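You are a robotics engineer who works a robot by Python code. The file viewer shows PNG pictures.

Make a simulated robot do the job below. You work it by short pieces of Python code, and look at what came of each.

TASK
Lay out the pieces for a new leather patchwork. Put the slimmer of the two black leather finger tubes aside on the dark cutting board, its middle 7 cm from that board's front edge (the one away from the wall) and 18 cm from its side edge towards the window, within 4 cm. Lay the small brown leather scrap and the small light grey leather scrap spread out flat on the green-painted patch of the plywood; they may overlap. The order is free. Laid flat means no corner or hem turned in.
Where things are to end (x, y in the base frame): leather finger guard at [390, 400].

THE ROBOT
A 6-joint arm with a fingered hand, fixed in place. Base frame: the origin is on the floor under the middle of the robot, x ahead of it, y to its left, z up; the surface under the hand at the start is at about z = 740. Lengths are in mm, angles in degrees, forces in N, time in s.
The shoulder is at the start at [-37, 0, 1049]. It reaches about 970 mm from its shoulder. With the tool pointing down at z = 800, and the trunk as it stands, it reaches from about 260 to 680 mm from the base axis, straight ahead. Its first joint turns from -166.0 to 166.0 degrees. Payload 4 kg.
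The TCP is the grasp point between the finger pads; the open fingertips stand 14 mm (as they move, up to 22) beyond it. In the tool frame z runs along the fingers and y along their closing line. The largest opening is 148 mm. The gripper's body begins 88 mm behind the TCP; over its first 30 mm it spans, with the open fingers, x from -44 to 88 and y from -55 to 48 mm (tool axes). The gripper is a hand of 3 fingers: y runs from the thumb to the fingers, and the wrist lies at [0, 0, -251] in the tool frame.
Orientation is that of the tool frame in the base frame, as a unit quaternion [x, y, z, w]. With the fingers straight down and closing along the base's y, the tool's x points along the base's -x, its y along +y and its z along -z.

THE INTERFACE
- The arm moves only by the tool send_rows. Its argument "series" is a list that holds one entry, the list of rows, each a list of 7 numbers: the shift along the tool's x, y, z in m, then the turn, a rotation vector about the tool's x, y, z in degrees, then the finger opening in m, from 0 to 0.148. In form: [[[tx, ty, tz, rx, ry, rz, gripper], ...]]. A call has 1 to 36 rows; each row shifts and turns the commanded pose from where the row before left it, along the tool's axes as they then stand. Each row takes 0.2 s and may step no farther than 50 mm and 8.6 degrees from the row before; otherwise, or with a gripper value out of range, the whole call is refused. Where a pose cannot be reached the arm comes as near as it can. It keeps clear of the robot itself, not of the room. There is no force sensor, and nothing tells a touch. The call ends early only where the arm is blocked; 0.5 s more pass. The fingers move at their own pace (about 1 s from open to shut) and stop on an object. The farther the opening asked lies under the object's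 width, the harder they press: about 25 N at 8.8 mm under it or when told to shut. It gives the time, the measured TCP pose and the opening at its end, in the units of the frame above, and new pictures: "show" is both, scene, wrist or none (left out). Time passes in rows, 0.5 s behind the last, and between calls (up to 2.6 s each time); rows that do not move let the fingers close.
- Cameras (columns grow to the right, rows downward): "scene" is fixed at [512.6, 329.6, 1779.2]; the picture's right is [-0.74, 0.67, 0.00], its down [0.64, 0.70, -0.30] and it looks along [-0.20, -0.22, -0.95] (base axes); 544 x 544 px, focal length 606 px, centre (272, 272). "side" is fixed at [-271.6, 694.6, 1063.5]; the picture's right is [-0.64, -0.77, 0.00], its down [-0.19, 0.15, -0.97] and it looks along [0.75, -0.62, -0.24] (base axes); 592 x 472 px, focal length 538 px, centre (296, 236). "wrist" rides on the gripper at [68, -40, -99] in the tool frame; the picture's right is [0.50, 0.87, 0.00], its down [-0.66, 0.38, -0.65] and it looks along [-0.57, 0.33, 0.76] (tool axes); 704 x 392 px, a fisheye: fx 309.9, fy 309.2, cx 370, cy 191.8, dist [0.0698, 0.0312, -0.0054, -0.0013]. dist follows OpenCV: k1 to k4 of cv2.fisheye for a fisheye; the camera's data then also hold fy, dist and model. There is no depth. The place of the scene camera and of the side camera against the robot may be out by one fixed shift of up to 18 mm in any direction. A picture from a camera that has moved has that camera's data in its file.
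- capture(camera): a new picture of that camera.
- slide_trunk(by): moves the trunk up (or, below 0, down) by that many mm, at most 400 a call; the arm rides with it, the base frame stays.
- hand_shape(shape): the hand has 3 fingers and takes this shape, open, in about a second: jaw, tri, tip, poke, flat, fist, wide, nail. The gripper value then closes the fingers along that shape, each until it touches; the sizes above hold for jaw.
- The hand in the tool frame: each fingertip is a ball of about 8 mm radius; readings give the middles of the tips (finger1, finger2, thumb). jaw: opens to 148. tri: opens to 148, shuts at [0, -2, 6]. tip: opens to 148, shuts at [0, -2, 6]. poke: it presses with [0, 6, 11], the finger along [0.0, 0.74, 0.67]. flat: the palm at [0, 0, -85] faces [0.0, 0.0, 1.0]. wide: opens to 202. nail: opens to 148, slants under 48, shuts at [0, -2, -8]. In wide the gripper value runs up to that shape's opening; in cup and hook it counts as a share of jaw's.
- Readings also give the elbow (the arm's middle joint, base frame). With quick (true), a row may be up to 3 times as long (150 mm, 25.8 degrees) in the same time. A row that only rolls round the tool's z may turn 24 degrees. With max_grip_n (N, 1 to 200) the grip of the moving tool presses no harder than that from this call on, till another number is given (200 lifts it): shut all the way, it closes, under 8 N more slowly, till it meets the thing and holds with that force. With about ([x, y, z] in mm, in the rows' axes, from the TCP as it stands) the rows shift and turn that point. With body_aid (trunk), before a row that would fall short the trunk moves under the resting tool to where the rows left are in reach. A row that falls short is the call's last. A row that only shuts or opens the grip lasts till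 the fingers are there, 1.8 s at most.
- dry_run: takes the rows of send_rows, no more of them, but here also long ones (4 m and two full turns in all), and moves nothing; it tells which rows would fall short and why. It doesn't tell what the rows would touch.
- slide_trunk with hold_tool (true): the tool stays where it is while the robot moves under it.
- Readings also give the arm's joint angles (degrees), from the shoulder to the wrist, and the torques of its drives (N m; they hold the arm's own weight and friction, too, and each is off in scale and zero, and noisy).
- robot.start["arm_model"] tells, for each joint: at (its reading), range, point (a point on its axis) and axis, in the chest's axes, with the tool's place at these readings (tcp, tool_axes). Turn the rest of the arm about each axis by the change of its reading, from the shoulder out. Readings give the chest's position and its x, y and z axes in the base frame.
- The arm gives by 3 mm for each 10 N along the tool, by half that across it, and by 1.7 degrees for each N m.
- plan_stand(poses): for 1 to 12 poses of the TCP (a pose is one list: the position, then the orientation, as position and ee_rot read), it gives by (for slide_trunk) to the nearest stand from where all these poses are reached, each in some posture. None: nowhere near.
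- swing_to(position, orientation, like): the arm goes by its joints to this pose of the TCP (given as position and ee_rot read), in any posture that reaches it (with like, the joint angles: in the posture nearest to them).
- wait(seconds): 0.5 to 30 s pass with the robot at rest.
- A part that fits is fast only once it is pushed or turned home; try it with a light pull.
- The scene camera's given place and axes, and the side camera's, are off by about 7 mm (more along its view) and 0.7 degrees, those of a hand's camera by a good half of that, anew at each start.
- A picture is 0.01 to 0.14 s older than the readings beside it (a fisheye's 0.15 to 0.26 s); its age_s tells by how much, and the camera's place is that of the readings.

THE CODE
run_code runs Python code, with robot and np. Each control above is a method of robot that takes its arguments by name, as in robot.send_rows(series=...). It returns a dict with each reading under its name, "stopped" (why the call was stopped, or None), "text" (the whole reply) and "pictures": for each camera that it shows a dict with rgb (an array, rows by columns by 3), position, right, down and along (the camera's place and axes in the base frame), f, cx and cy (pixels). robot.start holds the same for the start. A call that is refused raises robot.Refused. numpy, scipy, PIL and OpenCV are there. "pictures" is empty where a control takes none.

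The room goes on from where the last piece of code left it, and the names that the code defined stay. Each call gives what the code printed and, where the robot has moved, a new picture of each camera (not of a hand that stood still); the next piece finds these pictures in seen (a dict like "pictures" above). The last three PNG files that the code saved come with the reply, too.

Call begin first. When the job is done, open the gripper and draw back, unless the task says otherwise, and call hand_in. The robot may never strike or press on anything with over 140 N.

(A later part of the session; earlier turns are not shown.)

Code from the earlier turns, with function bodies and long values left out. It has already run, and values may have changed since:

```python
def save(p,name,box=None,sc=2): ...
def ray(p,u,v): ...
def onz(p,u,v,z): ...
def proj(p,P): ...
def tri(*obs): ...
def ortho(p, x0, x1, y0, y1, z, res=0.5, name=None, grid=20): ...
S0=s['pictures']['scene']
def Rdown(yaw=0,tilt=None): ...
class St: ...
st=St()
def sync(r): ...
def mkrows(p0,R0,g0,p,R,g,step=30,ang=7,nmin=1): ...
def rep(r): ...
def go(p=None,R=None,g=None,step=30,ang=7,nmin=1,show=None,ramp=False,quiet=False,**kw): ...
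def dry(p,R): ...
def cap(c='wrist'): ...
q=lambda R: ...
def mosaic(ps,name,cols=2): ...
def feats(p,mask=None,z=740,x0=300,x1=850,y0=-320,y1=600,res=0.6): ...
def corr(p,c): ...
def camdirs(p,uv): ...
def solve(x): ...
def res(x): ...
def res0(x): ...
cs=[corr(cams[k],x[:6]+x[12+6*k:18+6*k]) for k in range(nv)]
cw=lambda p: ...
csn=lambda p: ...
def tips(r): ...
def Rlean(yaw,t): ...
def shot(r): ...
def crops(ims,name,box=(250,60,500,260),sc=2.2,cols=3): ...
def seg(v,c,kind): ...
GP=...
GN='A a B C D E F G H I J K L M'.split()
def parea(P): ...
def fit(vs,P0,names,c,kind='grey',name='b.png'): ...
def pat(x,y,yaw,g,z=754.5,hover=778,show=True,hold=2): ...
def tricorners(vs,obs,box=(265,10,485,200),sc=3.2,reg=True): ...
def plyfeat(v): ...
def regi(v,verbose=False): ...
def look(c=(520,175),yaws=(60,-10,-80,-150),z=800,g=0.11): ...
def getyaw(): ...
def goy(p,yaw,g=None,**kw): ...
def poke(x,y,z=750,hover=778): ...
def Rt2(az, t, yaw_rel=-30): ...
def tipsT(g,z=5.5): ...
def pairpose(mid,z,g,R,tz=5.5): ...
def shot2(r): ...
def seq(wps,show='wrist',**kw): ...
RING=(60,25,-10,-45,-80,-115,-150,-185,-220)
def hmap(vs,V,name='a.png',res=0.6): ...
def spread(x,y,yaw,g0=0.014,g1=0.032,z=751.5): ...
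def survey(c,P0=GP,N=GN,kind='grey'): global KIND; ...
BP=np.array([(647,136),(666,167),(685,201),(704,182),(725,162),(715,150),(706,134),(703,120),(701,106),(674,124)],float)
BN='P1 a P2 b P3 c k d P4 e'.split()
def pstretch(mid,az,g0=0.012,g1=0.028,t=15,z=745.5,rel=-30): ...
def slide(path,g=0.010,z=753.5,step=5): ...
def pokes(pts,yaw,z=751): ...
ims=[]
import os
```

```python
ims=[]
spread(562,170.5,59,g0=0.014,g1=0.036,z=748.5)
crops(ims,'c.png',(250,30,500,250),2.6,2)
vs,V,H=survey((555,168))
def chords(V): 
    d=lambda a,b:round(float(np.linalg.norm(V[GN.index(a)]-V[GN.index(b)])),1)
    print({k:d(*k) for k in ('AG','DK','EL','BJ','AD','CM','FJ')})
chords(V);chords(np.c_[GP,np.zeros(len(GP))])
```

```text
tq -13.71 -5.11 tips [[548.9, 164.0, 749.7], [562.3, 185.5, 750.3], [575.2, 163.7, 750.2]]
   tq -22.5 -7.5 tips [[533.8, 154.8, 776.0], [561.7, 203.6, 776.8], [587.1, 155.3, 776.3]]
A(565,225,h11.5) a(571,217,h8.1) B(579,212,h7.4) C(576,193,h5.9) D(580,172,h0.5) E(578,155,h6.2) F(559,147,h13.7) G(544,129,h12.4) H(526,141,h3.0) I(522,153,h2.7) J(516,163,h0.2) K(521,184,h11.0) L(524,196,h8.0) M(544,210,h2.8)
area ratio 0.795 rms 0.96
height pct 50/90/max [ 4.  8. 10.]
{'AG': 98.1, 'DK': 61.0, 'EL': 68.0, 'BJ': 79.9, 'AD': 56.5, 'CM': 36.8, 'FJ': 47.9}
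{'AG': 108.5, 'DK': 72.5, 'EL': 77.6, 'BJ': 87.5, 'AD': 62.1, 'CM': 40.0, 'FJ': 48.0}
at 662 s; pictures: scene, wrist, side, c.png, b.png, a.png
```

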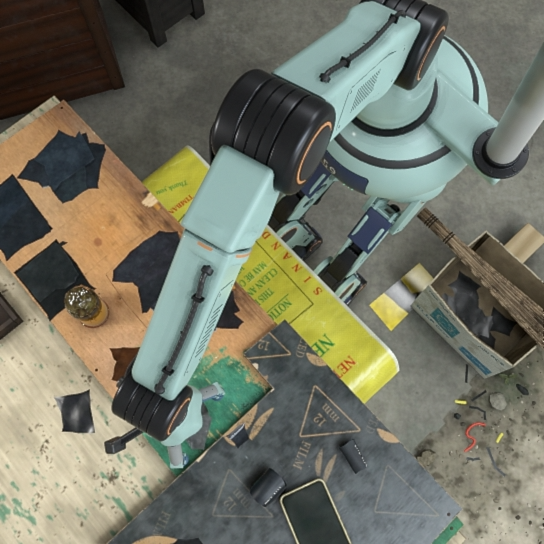

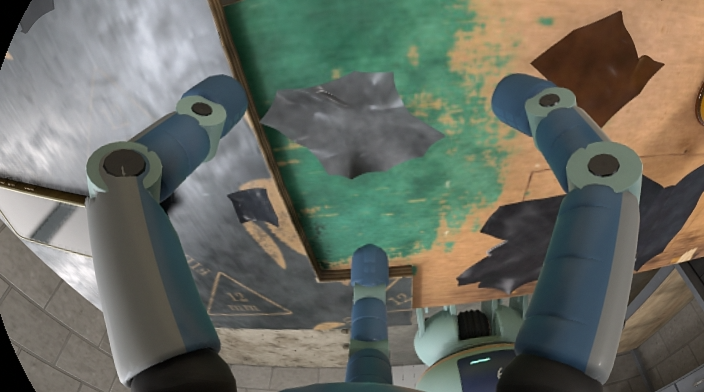

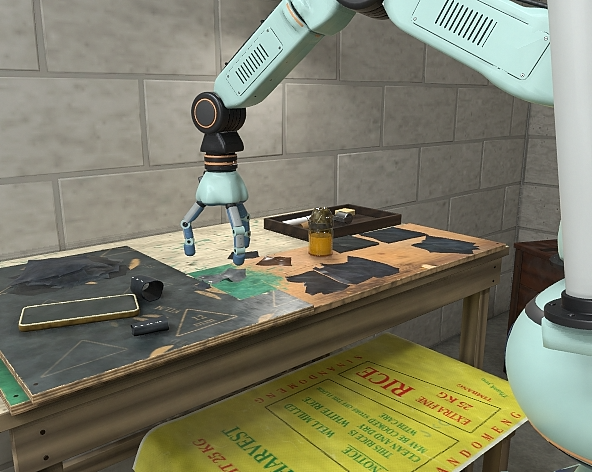

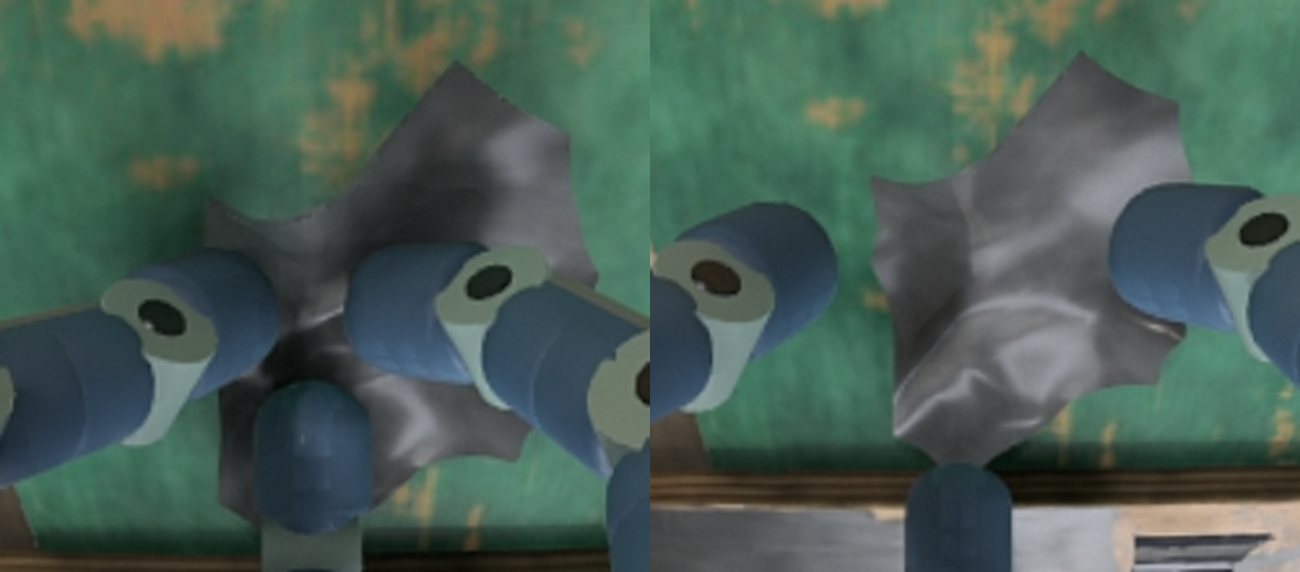

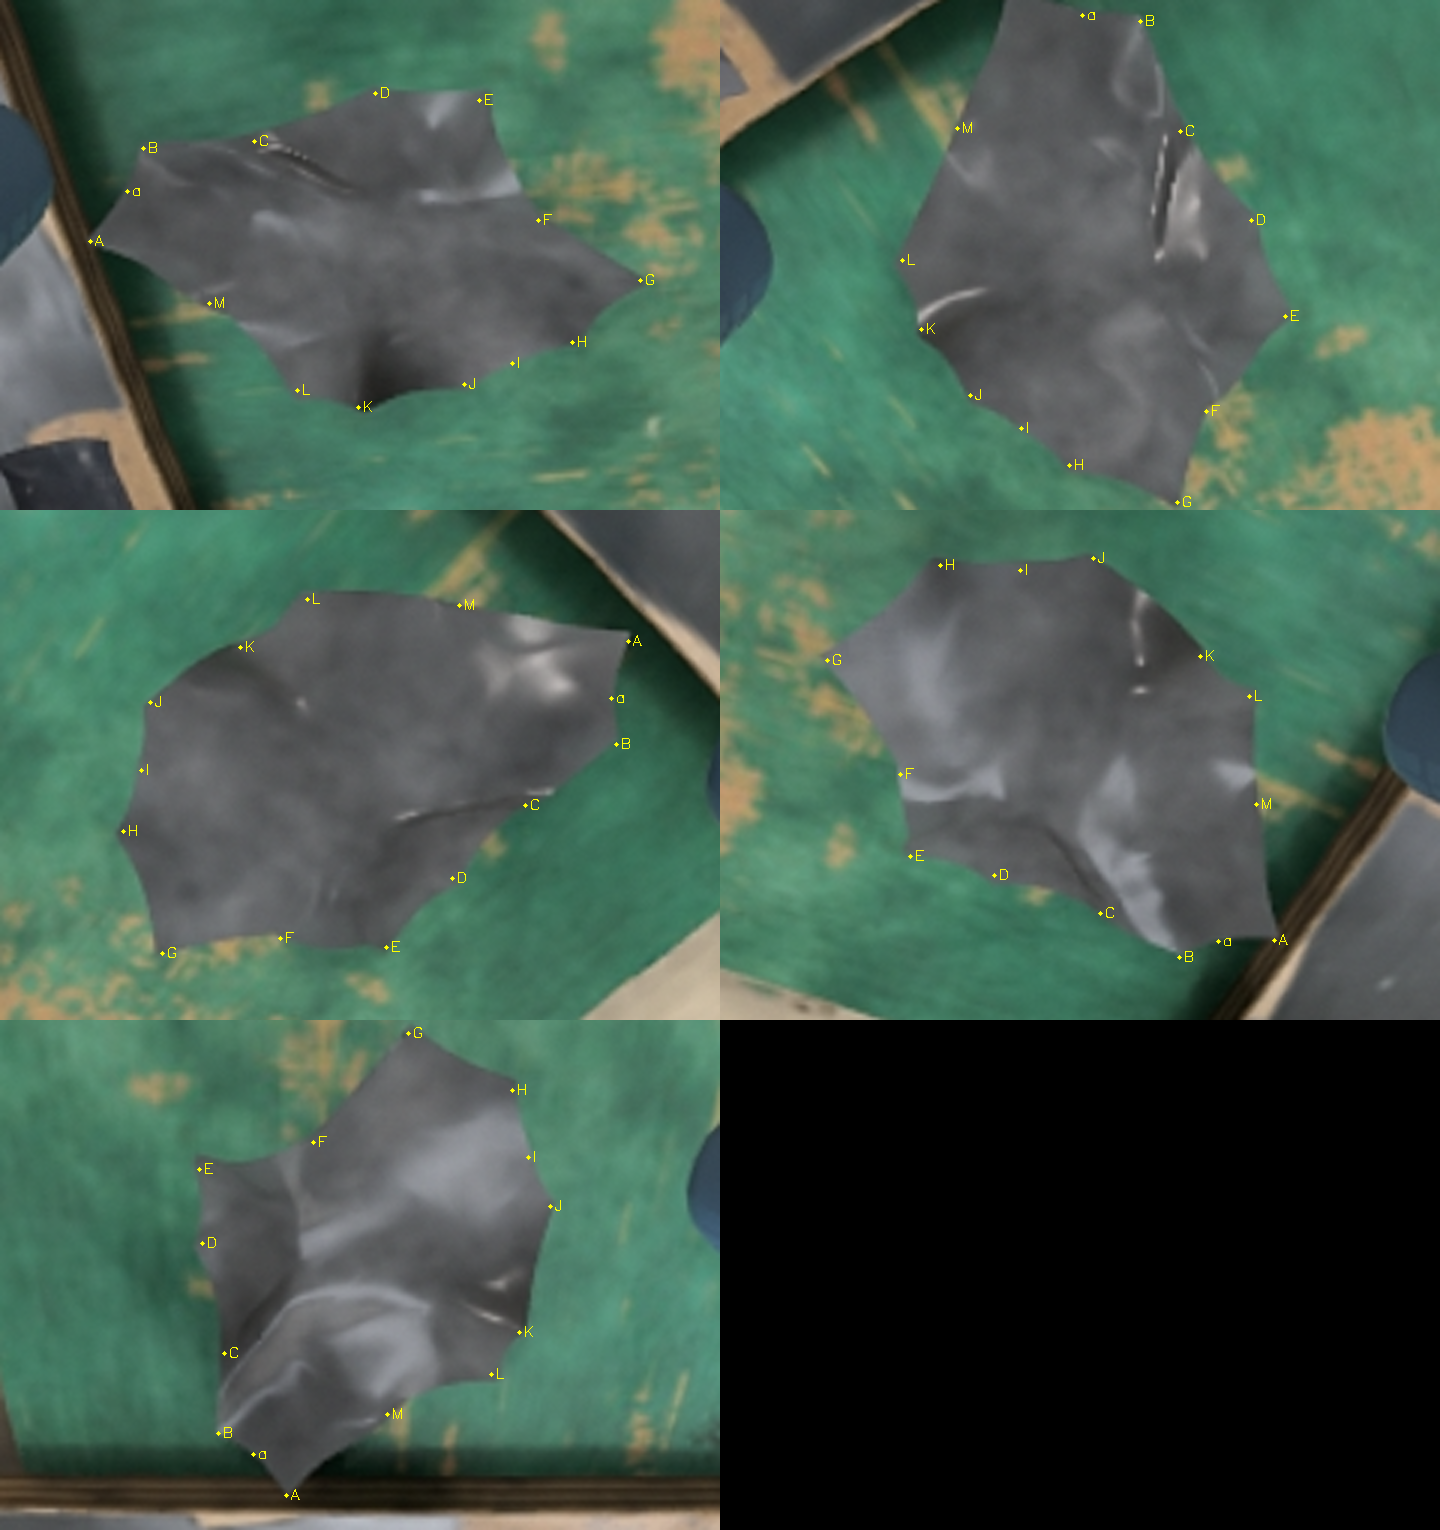

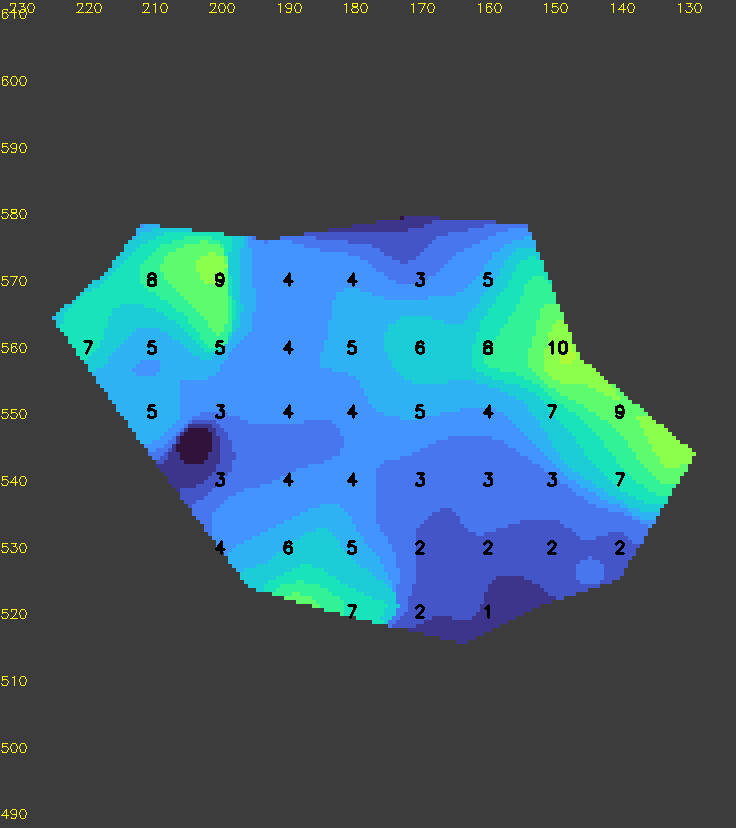

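```python
def drag(path,yaw=-60,z=754):
    goy([path[0][0],path[0][1],808],yaw)
    robot.hand_shape(shape='poke'); st.g=0.148
    x,y=path[0]; go([x,y,778],step=10,quiet=True);go([x,y,762],step=5,quiet=True);go([x,y,z],step=3,quiet=True)
    for x,y in path[1:]: shot2(go([x,y,z],step=5,quiet=True))
    go([x,y,785],step=5,quiet=True);go([x,y,808],quiet=True)
    robot.hand_shape(shape='tip'); st.g=0.148
ims=[]
drag([(544,172),(522,150)],yaw=-150)
vv=[]
for yaw in (-220,-150,-100,-30,40):
    goy([548,160,772],yaw,g=0.085); vv.append(cw(cap()))
crops(vv,'a.png',(285,50,455,200),4.5,2)
```

```text
tq -17.09 -4.77 tips [[541.2, 148.1, 787.8], [513.7, 131.6, 788.9], [521.9, 149.1, 749.8]]
at 685 s; pictures: scene, wrist, side
```

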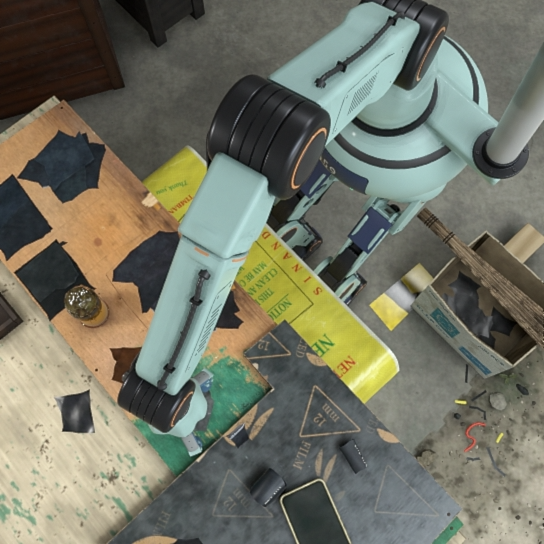

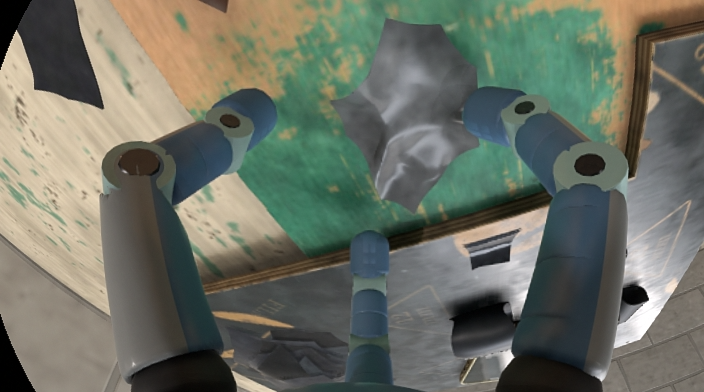

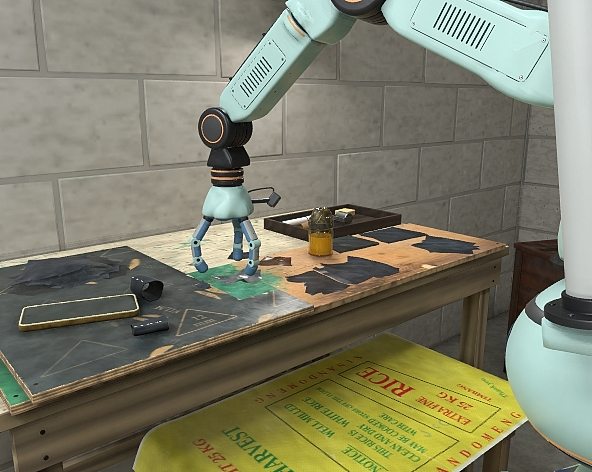

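View /workdir/runs/start0/a.png

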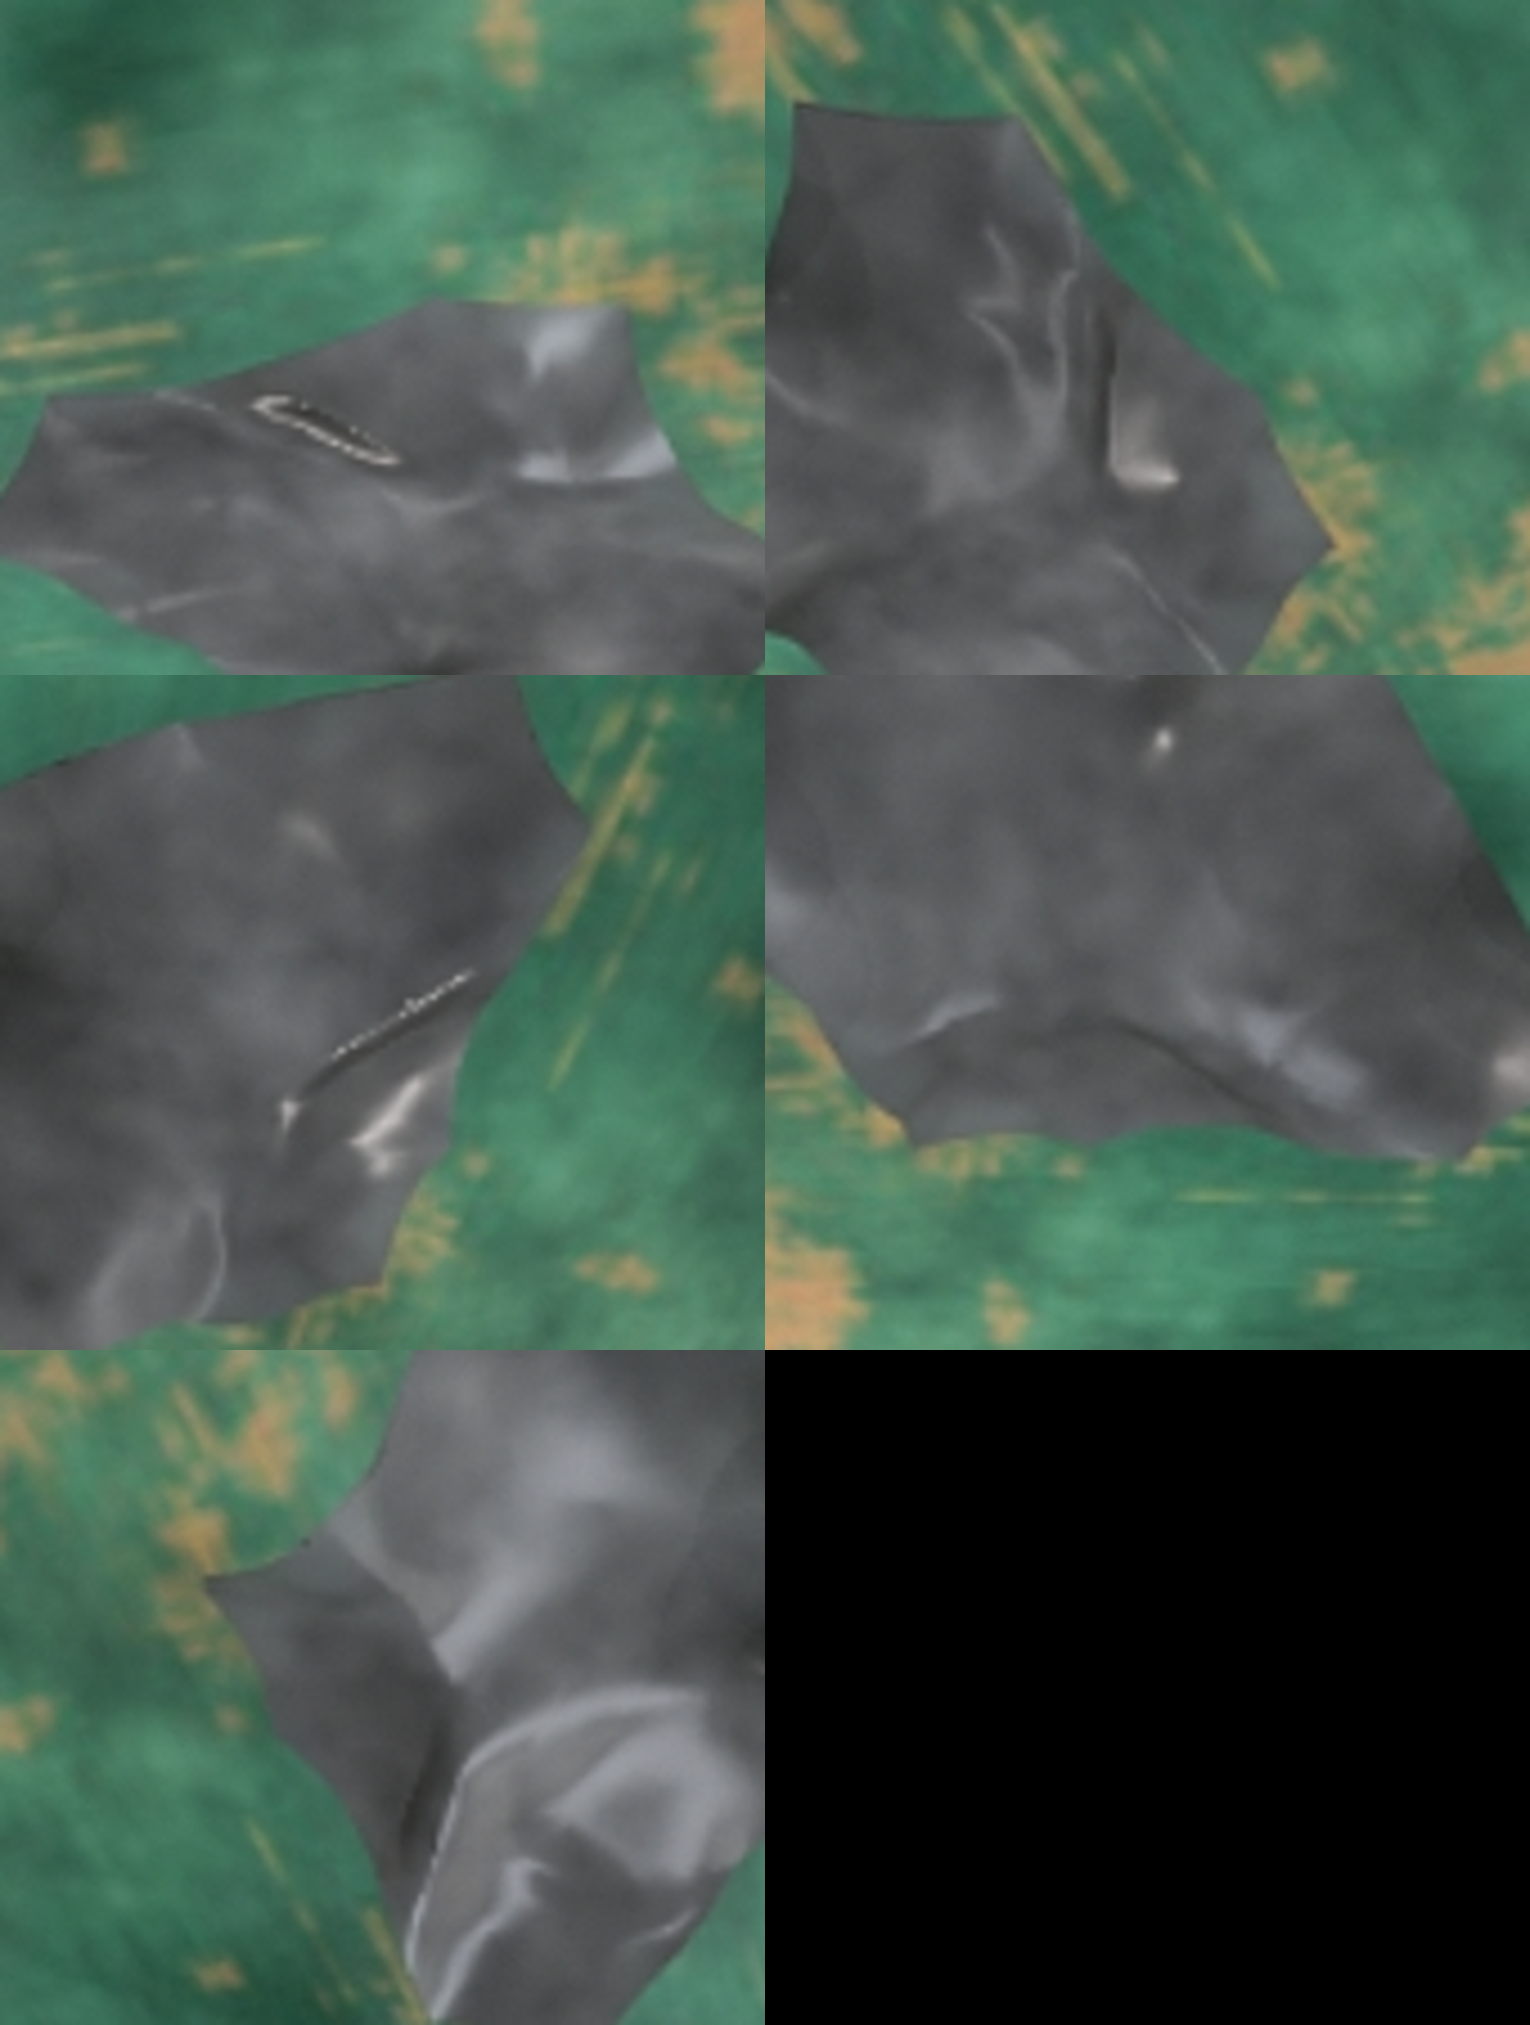

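```python
go([540,160,800],quiet=True)
vs=look((535,155),yaws=(40,-30,-100,-170),z=797);V=fit(vs,GP,GN,(532,155));chords(V)
mosaic([ortho(v,475,595,90,220,746,0.2,None,10) for v in vs],'a.png',2)
```

```text
A(544,205,h11.6) a(550,198,h8.0) B(558,192,h7.6) C(555,173,h5.3) D(558,149,h0.1) E(557,135,h7.2) F(536,128,h15.0) G(522,110,h11.8) H(503,122,h2.8) I(499,135,h1.9) J(494,145,h0.3) K(499,164,h10.3) L(503,178,h8.2) M(520,189,h2.1)
area ratio 0.794 rms 0.94
{'AG': 97.8, 'DK': 62.1, 'EL': 68.5, 'BJ': 80.2, 'AD': 59.1, 'CM': 38.1, 'FJ': 48.0}
at 693 s; pictures: scene, wrist, side, b.png, a.png
```

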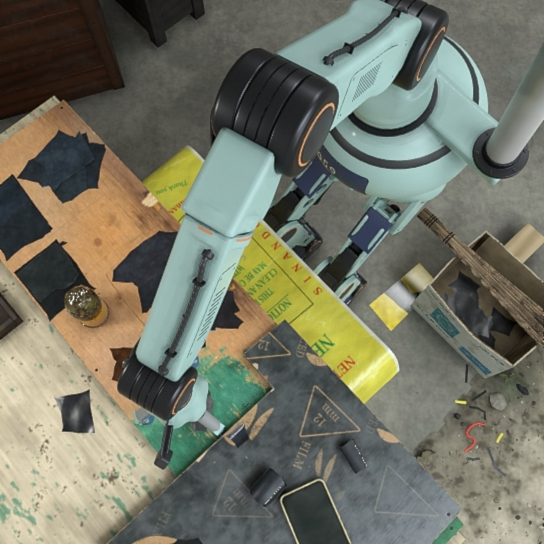

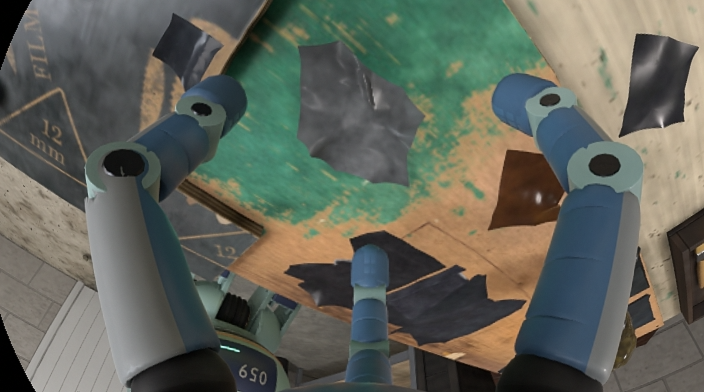

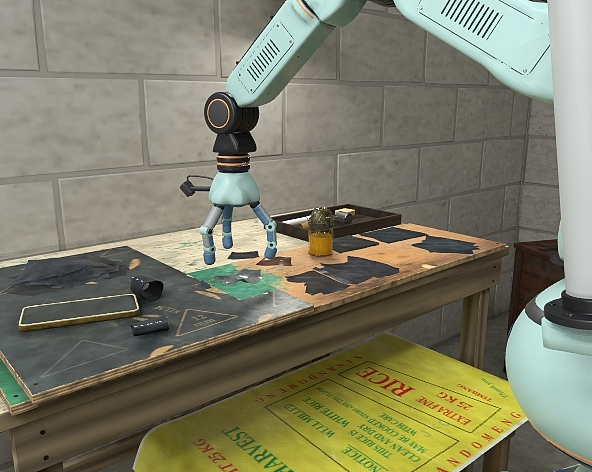

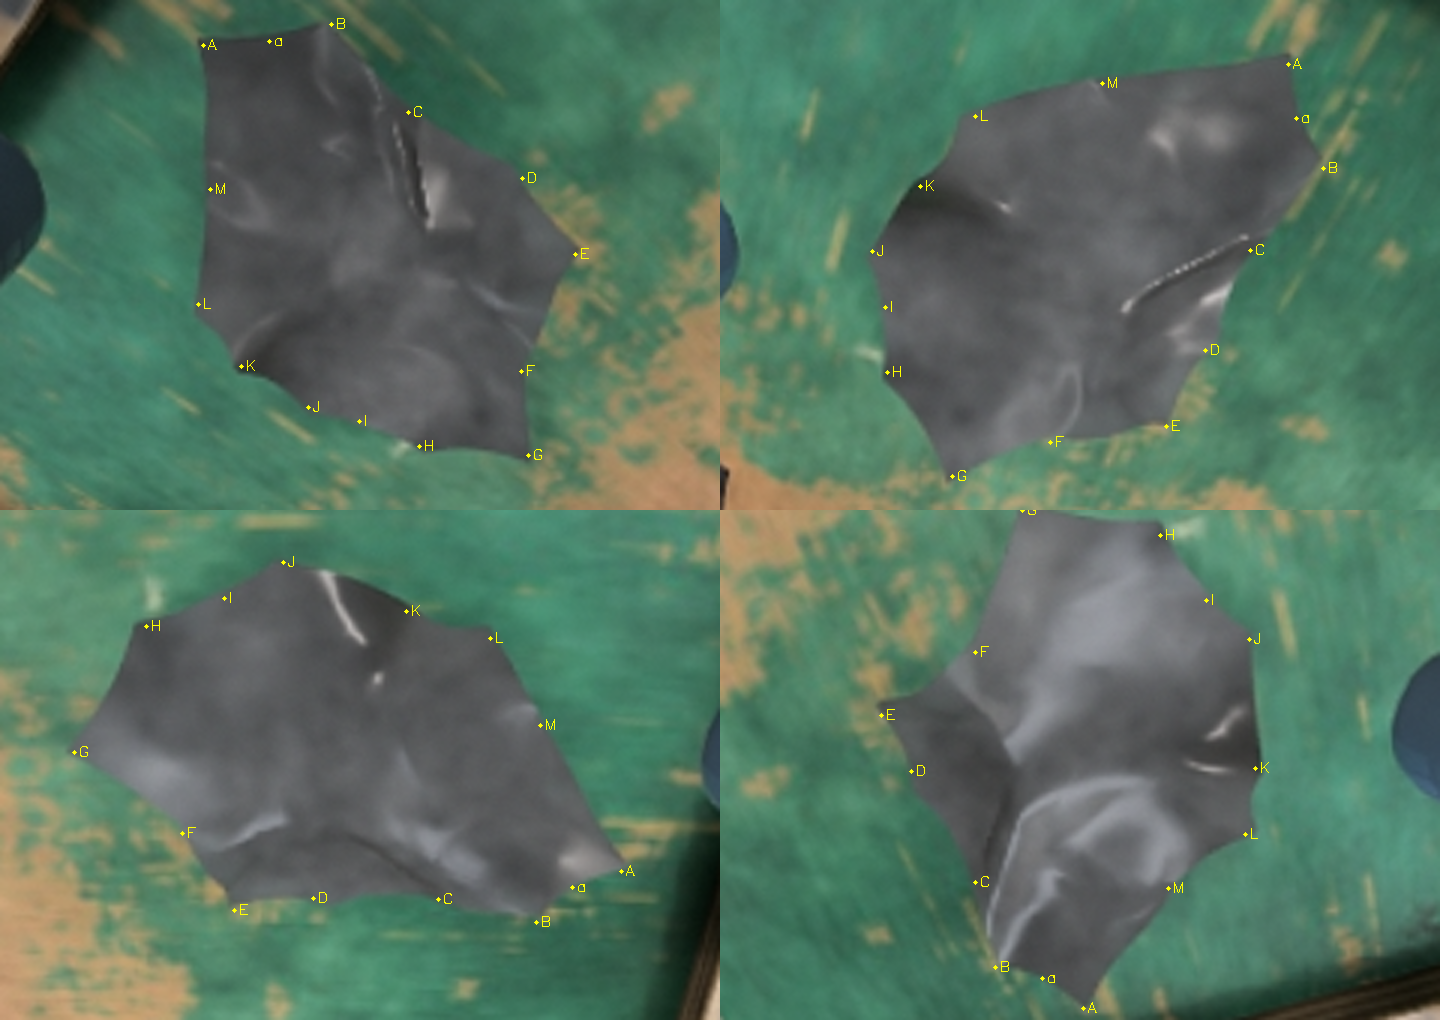

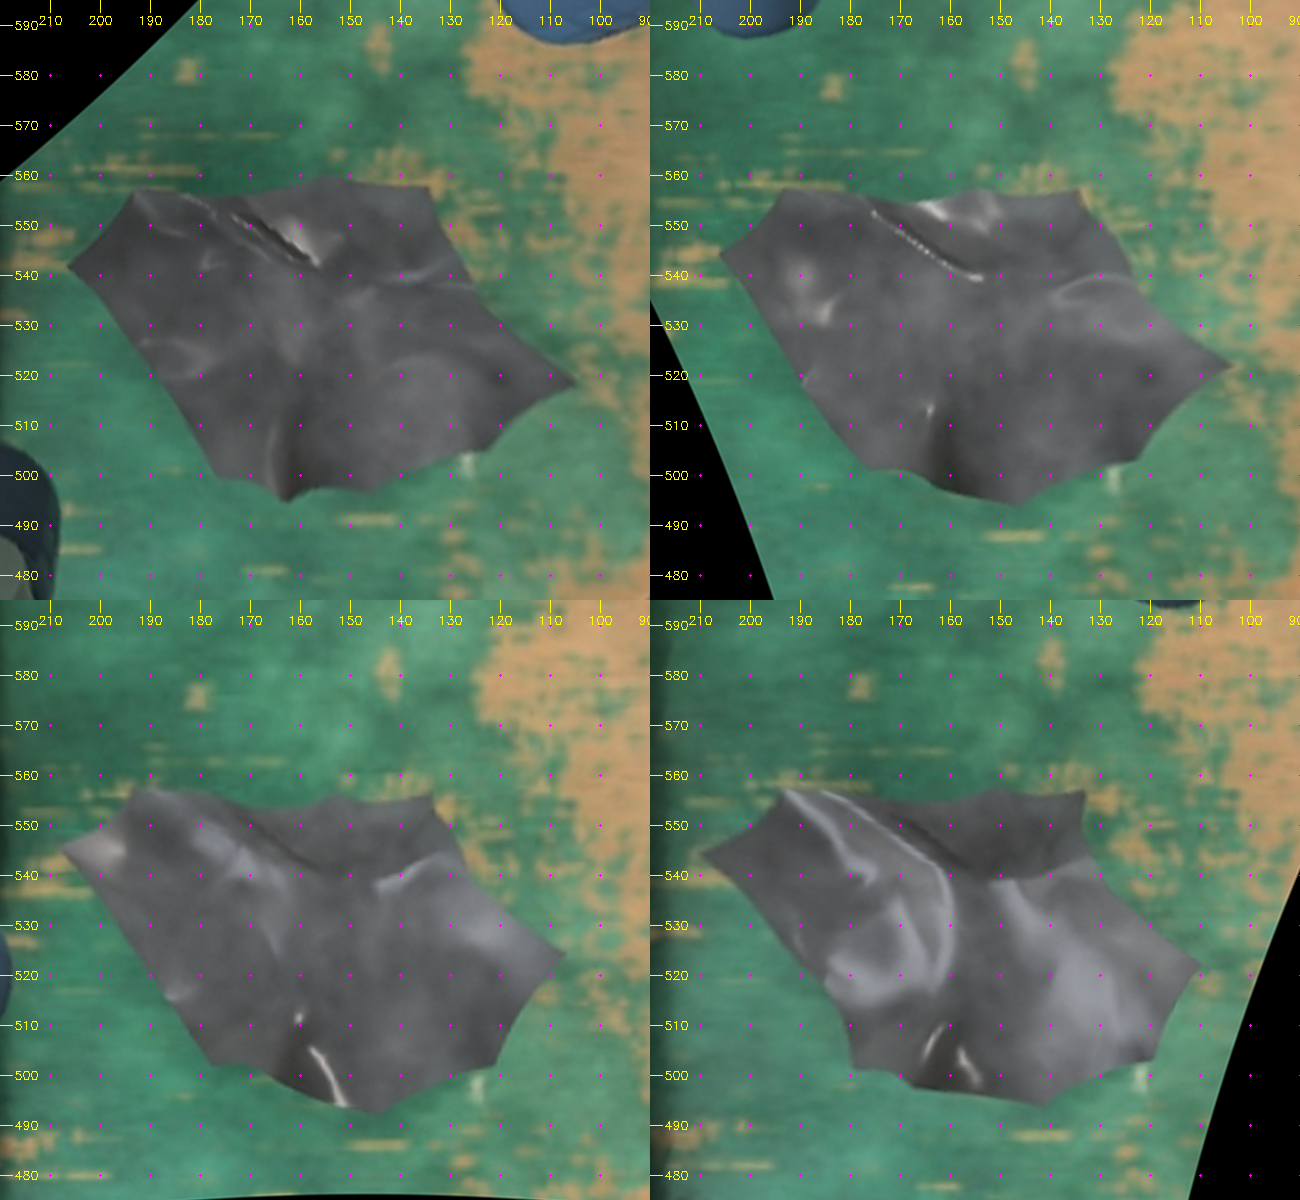

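```python
import inspect
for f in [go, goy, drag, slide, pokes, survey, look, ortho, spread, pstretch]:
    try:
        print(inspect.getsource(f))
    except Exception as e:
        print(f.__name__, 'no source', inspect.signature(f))
print(st)
p=cap('scene')
ortho(csn(),330,760,-150,470,740,1.5,'a.png',50)
```

```text
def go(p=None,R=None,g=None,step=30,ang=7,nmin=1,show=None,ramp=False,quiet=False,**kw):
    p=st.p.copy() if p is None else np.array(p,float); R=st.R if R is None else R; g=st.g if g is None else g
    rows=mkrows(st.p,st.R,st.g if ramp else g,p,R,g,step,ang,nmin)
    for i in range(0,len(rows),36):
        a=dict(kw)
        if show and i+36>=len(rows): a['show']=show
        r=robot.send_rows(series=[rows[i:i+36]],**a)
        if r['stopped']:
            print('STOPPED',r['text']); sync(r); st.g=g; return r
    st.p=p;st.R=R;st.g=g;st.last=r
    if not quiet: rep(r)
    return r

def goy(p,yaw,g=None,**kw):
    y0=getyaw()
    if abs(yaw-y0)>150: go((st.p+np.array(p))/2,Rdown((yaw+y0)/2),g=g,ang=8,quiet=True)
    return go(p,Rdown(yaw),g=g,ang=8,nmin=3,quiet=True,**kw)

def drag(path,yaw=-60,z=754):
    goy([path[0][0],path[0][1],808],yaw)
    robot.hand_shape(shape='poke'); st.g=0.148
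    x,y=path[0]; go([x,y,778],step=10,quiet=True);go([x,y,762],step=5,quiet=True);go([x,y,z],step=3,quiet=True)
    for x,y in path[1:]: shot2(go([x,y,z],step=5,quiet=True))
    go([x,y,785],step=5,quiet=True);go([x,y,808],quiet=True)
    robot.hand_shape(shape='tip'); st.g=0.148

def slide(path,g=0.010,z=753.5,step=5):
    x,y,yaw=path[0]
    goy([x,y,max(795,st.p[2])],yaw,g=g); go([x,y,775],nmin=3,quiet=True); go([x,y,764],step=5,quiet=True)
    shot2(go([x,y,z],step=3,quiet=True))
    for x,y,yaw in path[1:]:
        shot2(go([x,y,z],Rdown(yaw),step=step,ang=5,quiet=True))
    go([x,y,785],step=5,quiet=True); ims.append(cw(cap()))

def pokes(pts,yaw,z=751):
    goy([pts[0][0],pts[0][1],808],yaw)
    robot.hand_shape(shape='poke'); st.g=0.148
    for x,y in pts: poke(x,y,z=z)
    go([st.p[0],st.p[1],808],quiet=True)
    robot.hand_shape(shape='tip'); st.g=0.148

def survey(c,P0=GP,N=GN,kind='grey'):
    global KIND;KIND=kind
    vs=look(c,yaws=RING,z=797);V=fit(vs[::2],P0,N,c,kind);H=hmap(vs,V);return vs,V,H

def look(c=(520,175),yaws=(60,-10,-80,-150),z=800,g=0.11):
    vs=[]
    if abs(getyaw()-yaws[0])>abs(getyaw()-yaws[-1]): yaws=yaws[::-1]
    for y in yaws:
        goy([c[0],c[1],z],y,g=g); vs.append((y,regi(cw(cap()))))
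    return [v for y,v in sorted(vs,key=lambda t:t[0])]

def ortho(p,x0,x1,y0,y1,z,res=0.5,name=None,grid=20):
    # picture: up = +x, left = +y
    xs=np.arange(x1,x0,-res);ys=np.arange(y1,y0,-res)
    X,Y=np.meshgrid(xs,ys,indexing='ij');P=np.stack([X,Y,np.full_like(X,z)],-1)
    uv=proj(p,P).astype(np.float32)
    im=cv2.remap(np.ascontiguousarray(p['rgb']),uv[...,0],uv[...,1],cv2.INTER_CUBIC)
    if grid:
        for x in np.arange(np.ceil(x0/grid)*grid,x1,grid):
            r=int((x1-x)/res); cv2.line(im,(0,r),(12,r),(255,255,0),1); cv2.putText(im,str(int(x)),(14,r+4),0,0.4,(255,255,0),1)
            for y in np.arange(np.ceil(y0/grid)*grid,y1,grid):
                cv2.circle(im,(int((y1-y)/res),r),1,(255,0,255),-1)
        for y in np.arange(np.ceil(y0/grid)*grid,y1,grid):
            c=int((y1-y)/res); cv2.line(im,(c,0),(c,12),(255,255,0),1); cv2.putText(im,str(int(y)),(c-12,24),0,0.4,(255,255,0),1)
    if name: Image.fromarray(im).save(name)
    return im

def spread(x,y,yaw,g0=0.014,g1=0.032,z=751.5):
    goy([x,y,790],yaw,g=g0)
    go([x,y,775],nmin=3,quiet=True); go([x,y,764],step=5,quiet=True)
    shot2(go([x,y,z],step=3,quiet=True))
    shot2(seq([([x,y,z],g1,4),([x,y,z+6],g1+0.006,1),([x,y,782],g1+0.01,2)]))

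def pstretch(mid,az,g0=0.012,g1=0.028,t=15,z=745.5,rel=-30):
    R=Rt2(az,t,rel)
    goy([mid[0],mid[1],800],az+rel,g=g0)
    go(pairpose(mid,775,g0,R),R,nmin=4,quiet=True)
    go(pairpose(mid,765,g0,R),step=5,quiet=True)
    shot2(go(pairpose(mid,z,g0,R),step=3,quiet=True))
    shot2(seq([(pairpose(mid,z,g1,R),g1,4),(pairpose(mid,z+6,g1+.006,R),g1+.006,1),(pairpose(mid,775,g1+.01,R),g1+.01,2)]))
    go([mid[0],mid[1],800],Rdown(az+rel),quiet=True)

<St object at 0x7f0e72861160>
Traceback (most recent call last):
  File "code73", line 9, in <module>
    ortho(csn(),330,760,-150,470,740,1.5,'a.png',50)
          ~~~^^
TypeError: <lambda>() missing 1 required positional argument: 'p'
at 693 s; pictures: none, as the robot has not moved
```

```python
ims=[]
goy([535,155,800],-170)
vsb,Vb,Hb=survey((565,30),BP,BN,'brown')
print(np.round(Vb))
```

```text
P1(225,-89,h1269.5) a(983,-339,h207.4) P2(352,389,h145.3) b(608,-6,h-221.7) P3(906,7,h-538.4) c(902,43,h-549.6) k(1067,-67,h-406.8) d(-505,-240,h-158.8) P4(272,-686,h654.9) e(845,182,h123.7)
area ratio 118.503 rms 91.77
height pct 50/90/max [ 0. 14. 25.]
[[ 225.  -89. 2010.]
 [ 983. -339.  947.]
 [ 352.  389.  885.]
 [ 608.   -6.  518.]
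 [ 906.    7.  202.]
 [ 902.   43.  190.]
 [1067.  -67.  333.]
 [-505. -240.  581.]
 [ 272. -686. 1395.]
 [ 845.  182.  864.]]
at 706 s; pictures: scene, wrist, side, b.png, a.png
```

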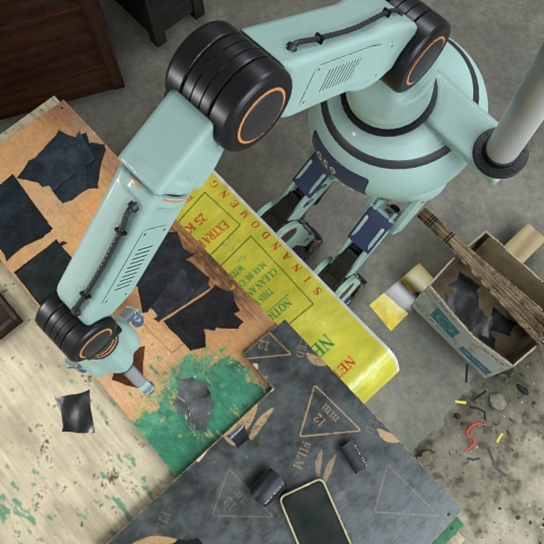

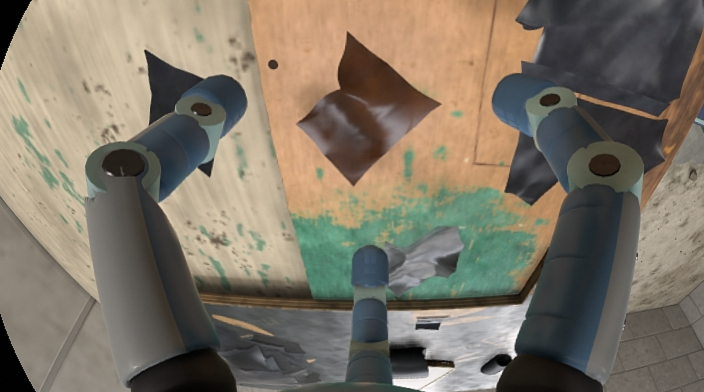

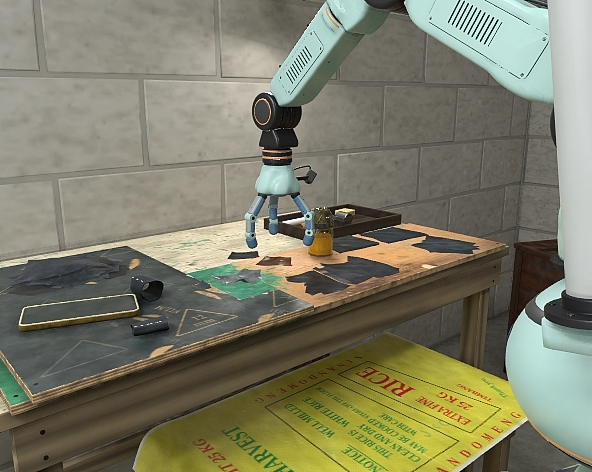

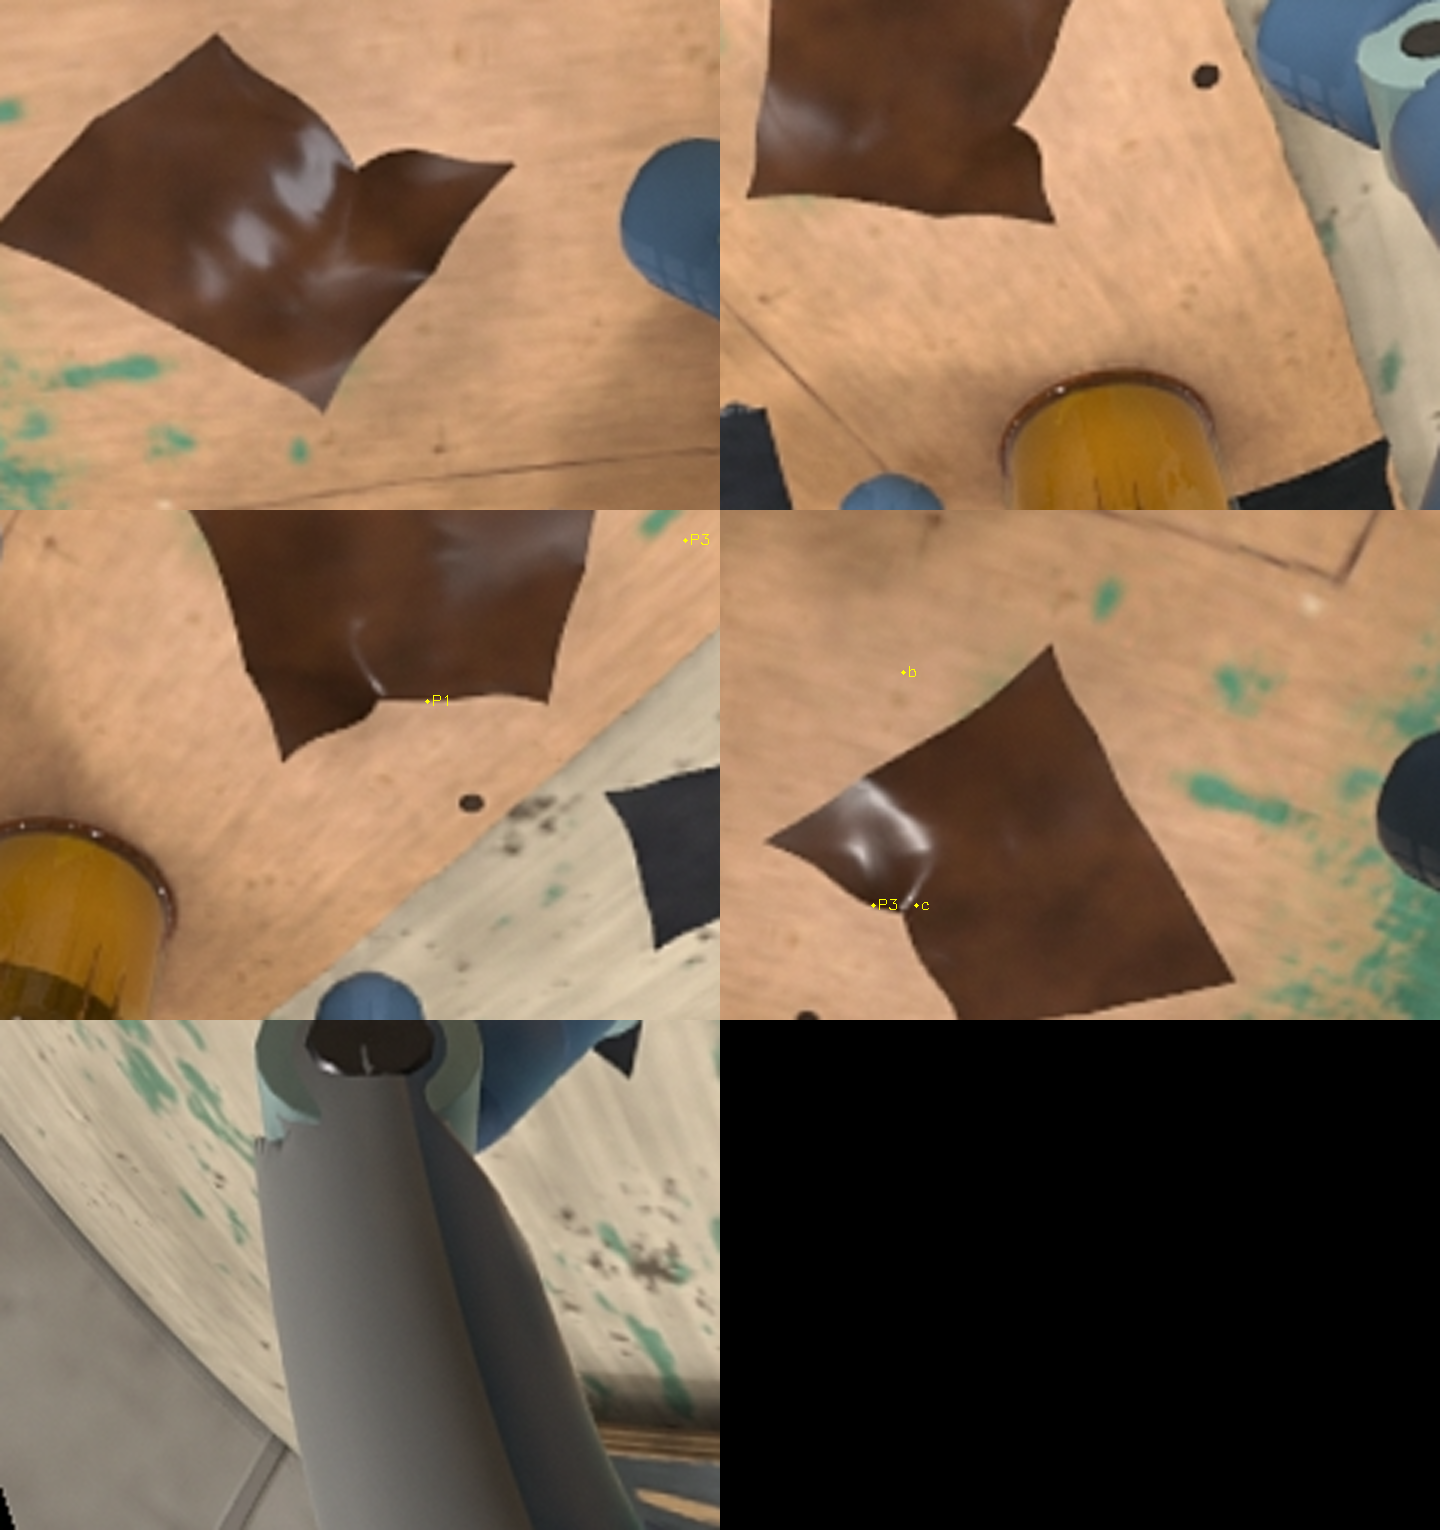

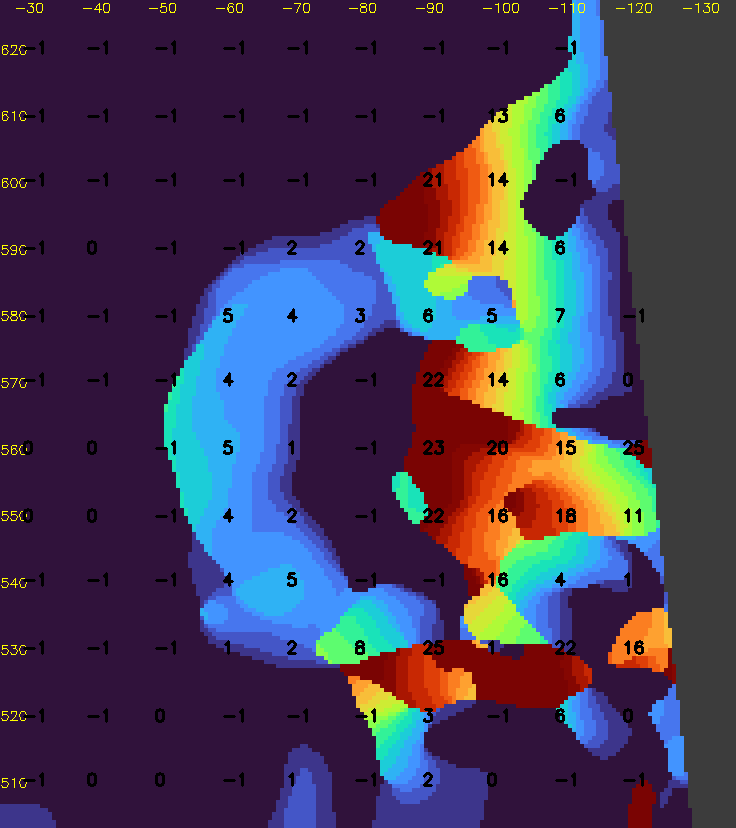

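```python
print(GN,np.round(GP,1)); print(RING)
vs,V,H=survey((528,157))
```

```text
['A', 'a', 'B', 'C', 'D', 'E', 'F', 'G', 'H', 'I', 'J', 'K', 'L', 'M'] [[ 448.5 -155.5]
 [ 457.  -162.5]
 [ 464.  -166.5]
 [ 468.  -185. ]
 [ 480.  -209. ]
 [ 479.  -229.5]
 [ 457.  -242. ]
 [ 448.  -264. ]
 [ 425.  -255.5]
 [ 418.  -243. ]
 [ 409.5 -235. ]
 [ 407.5 -211. ]
 [ 409.  -196. ]
 [ 429.  -176. ]]
(60, 25, -10, -45, -80, -115, -150, -185, -220)
A(543,206,h11.0) a(550,198,h7.8) B(558,192,h8.0) C(554,172,h5.0) D(558,151,h1.0) E(557,135,h6.6) F(536,127,h14.3) G(522,110,h11.6) H(503,122,h3.6) I(500,134,h2.9) J(494,145,h0.2) K(499,165,h10.7) L(503,177,h8.5) M(519,188,h2.1)
area ratio 0.794 rms 0.94
height pct 50/90/max [ 4.  8. 10.]
at 718 s; pictures: scene, wrist, side, b.png, a.png
```

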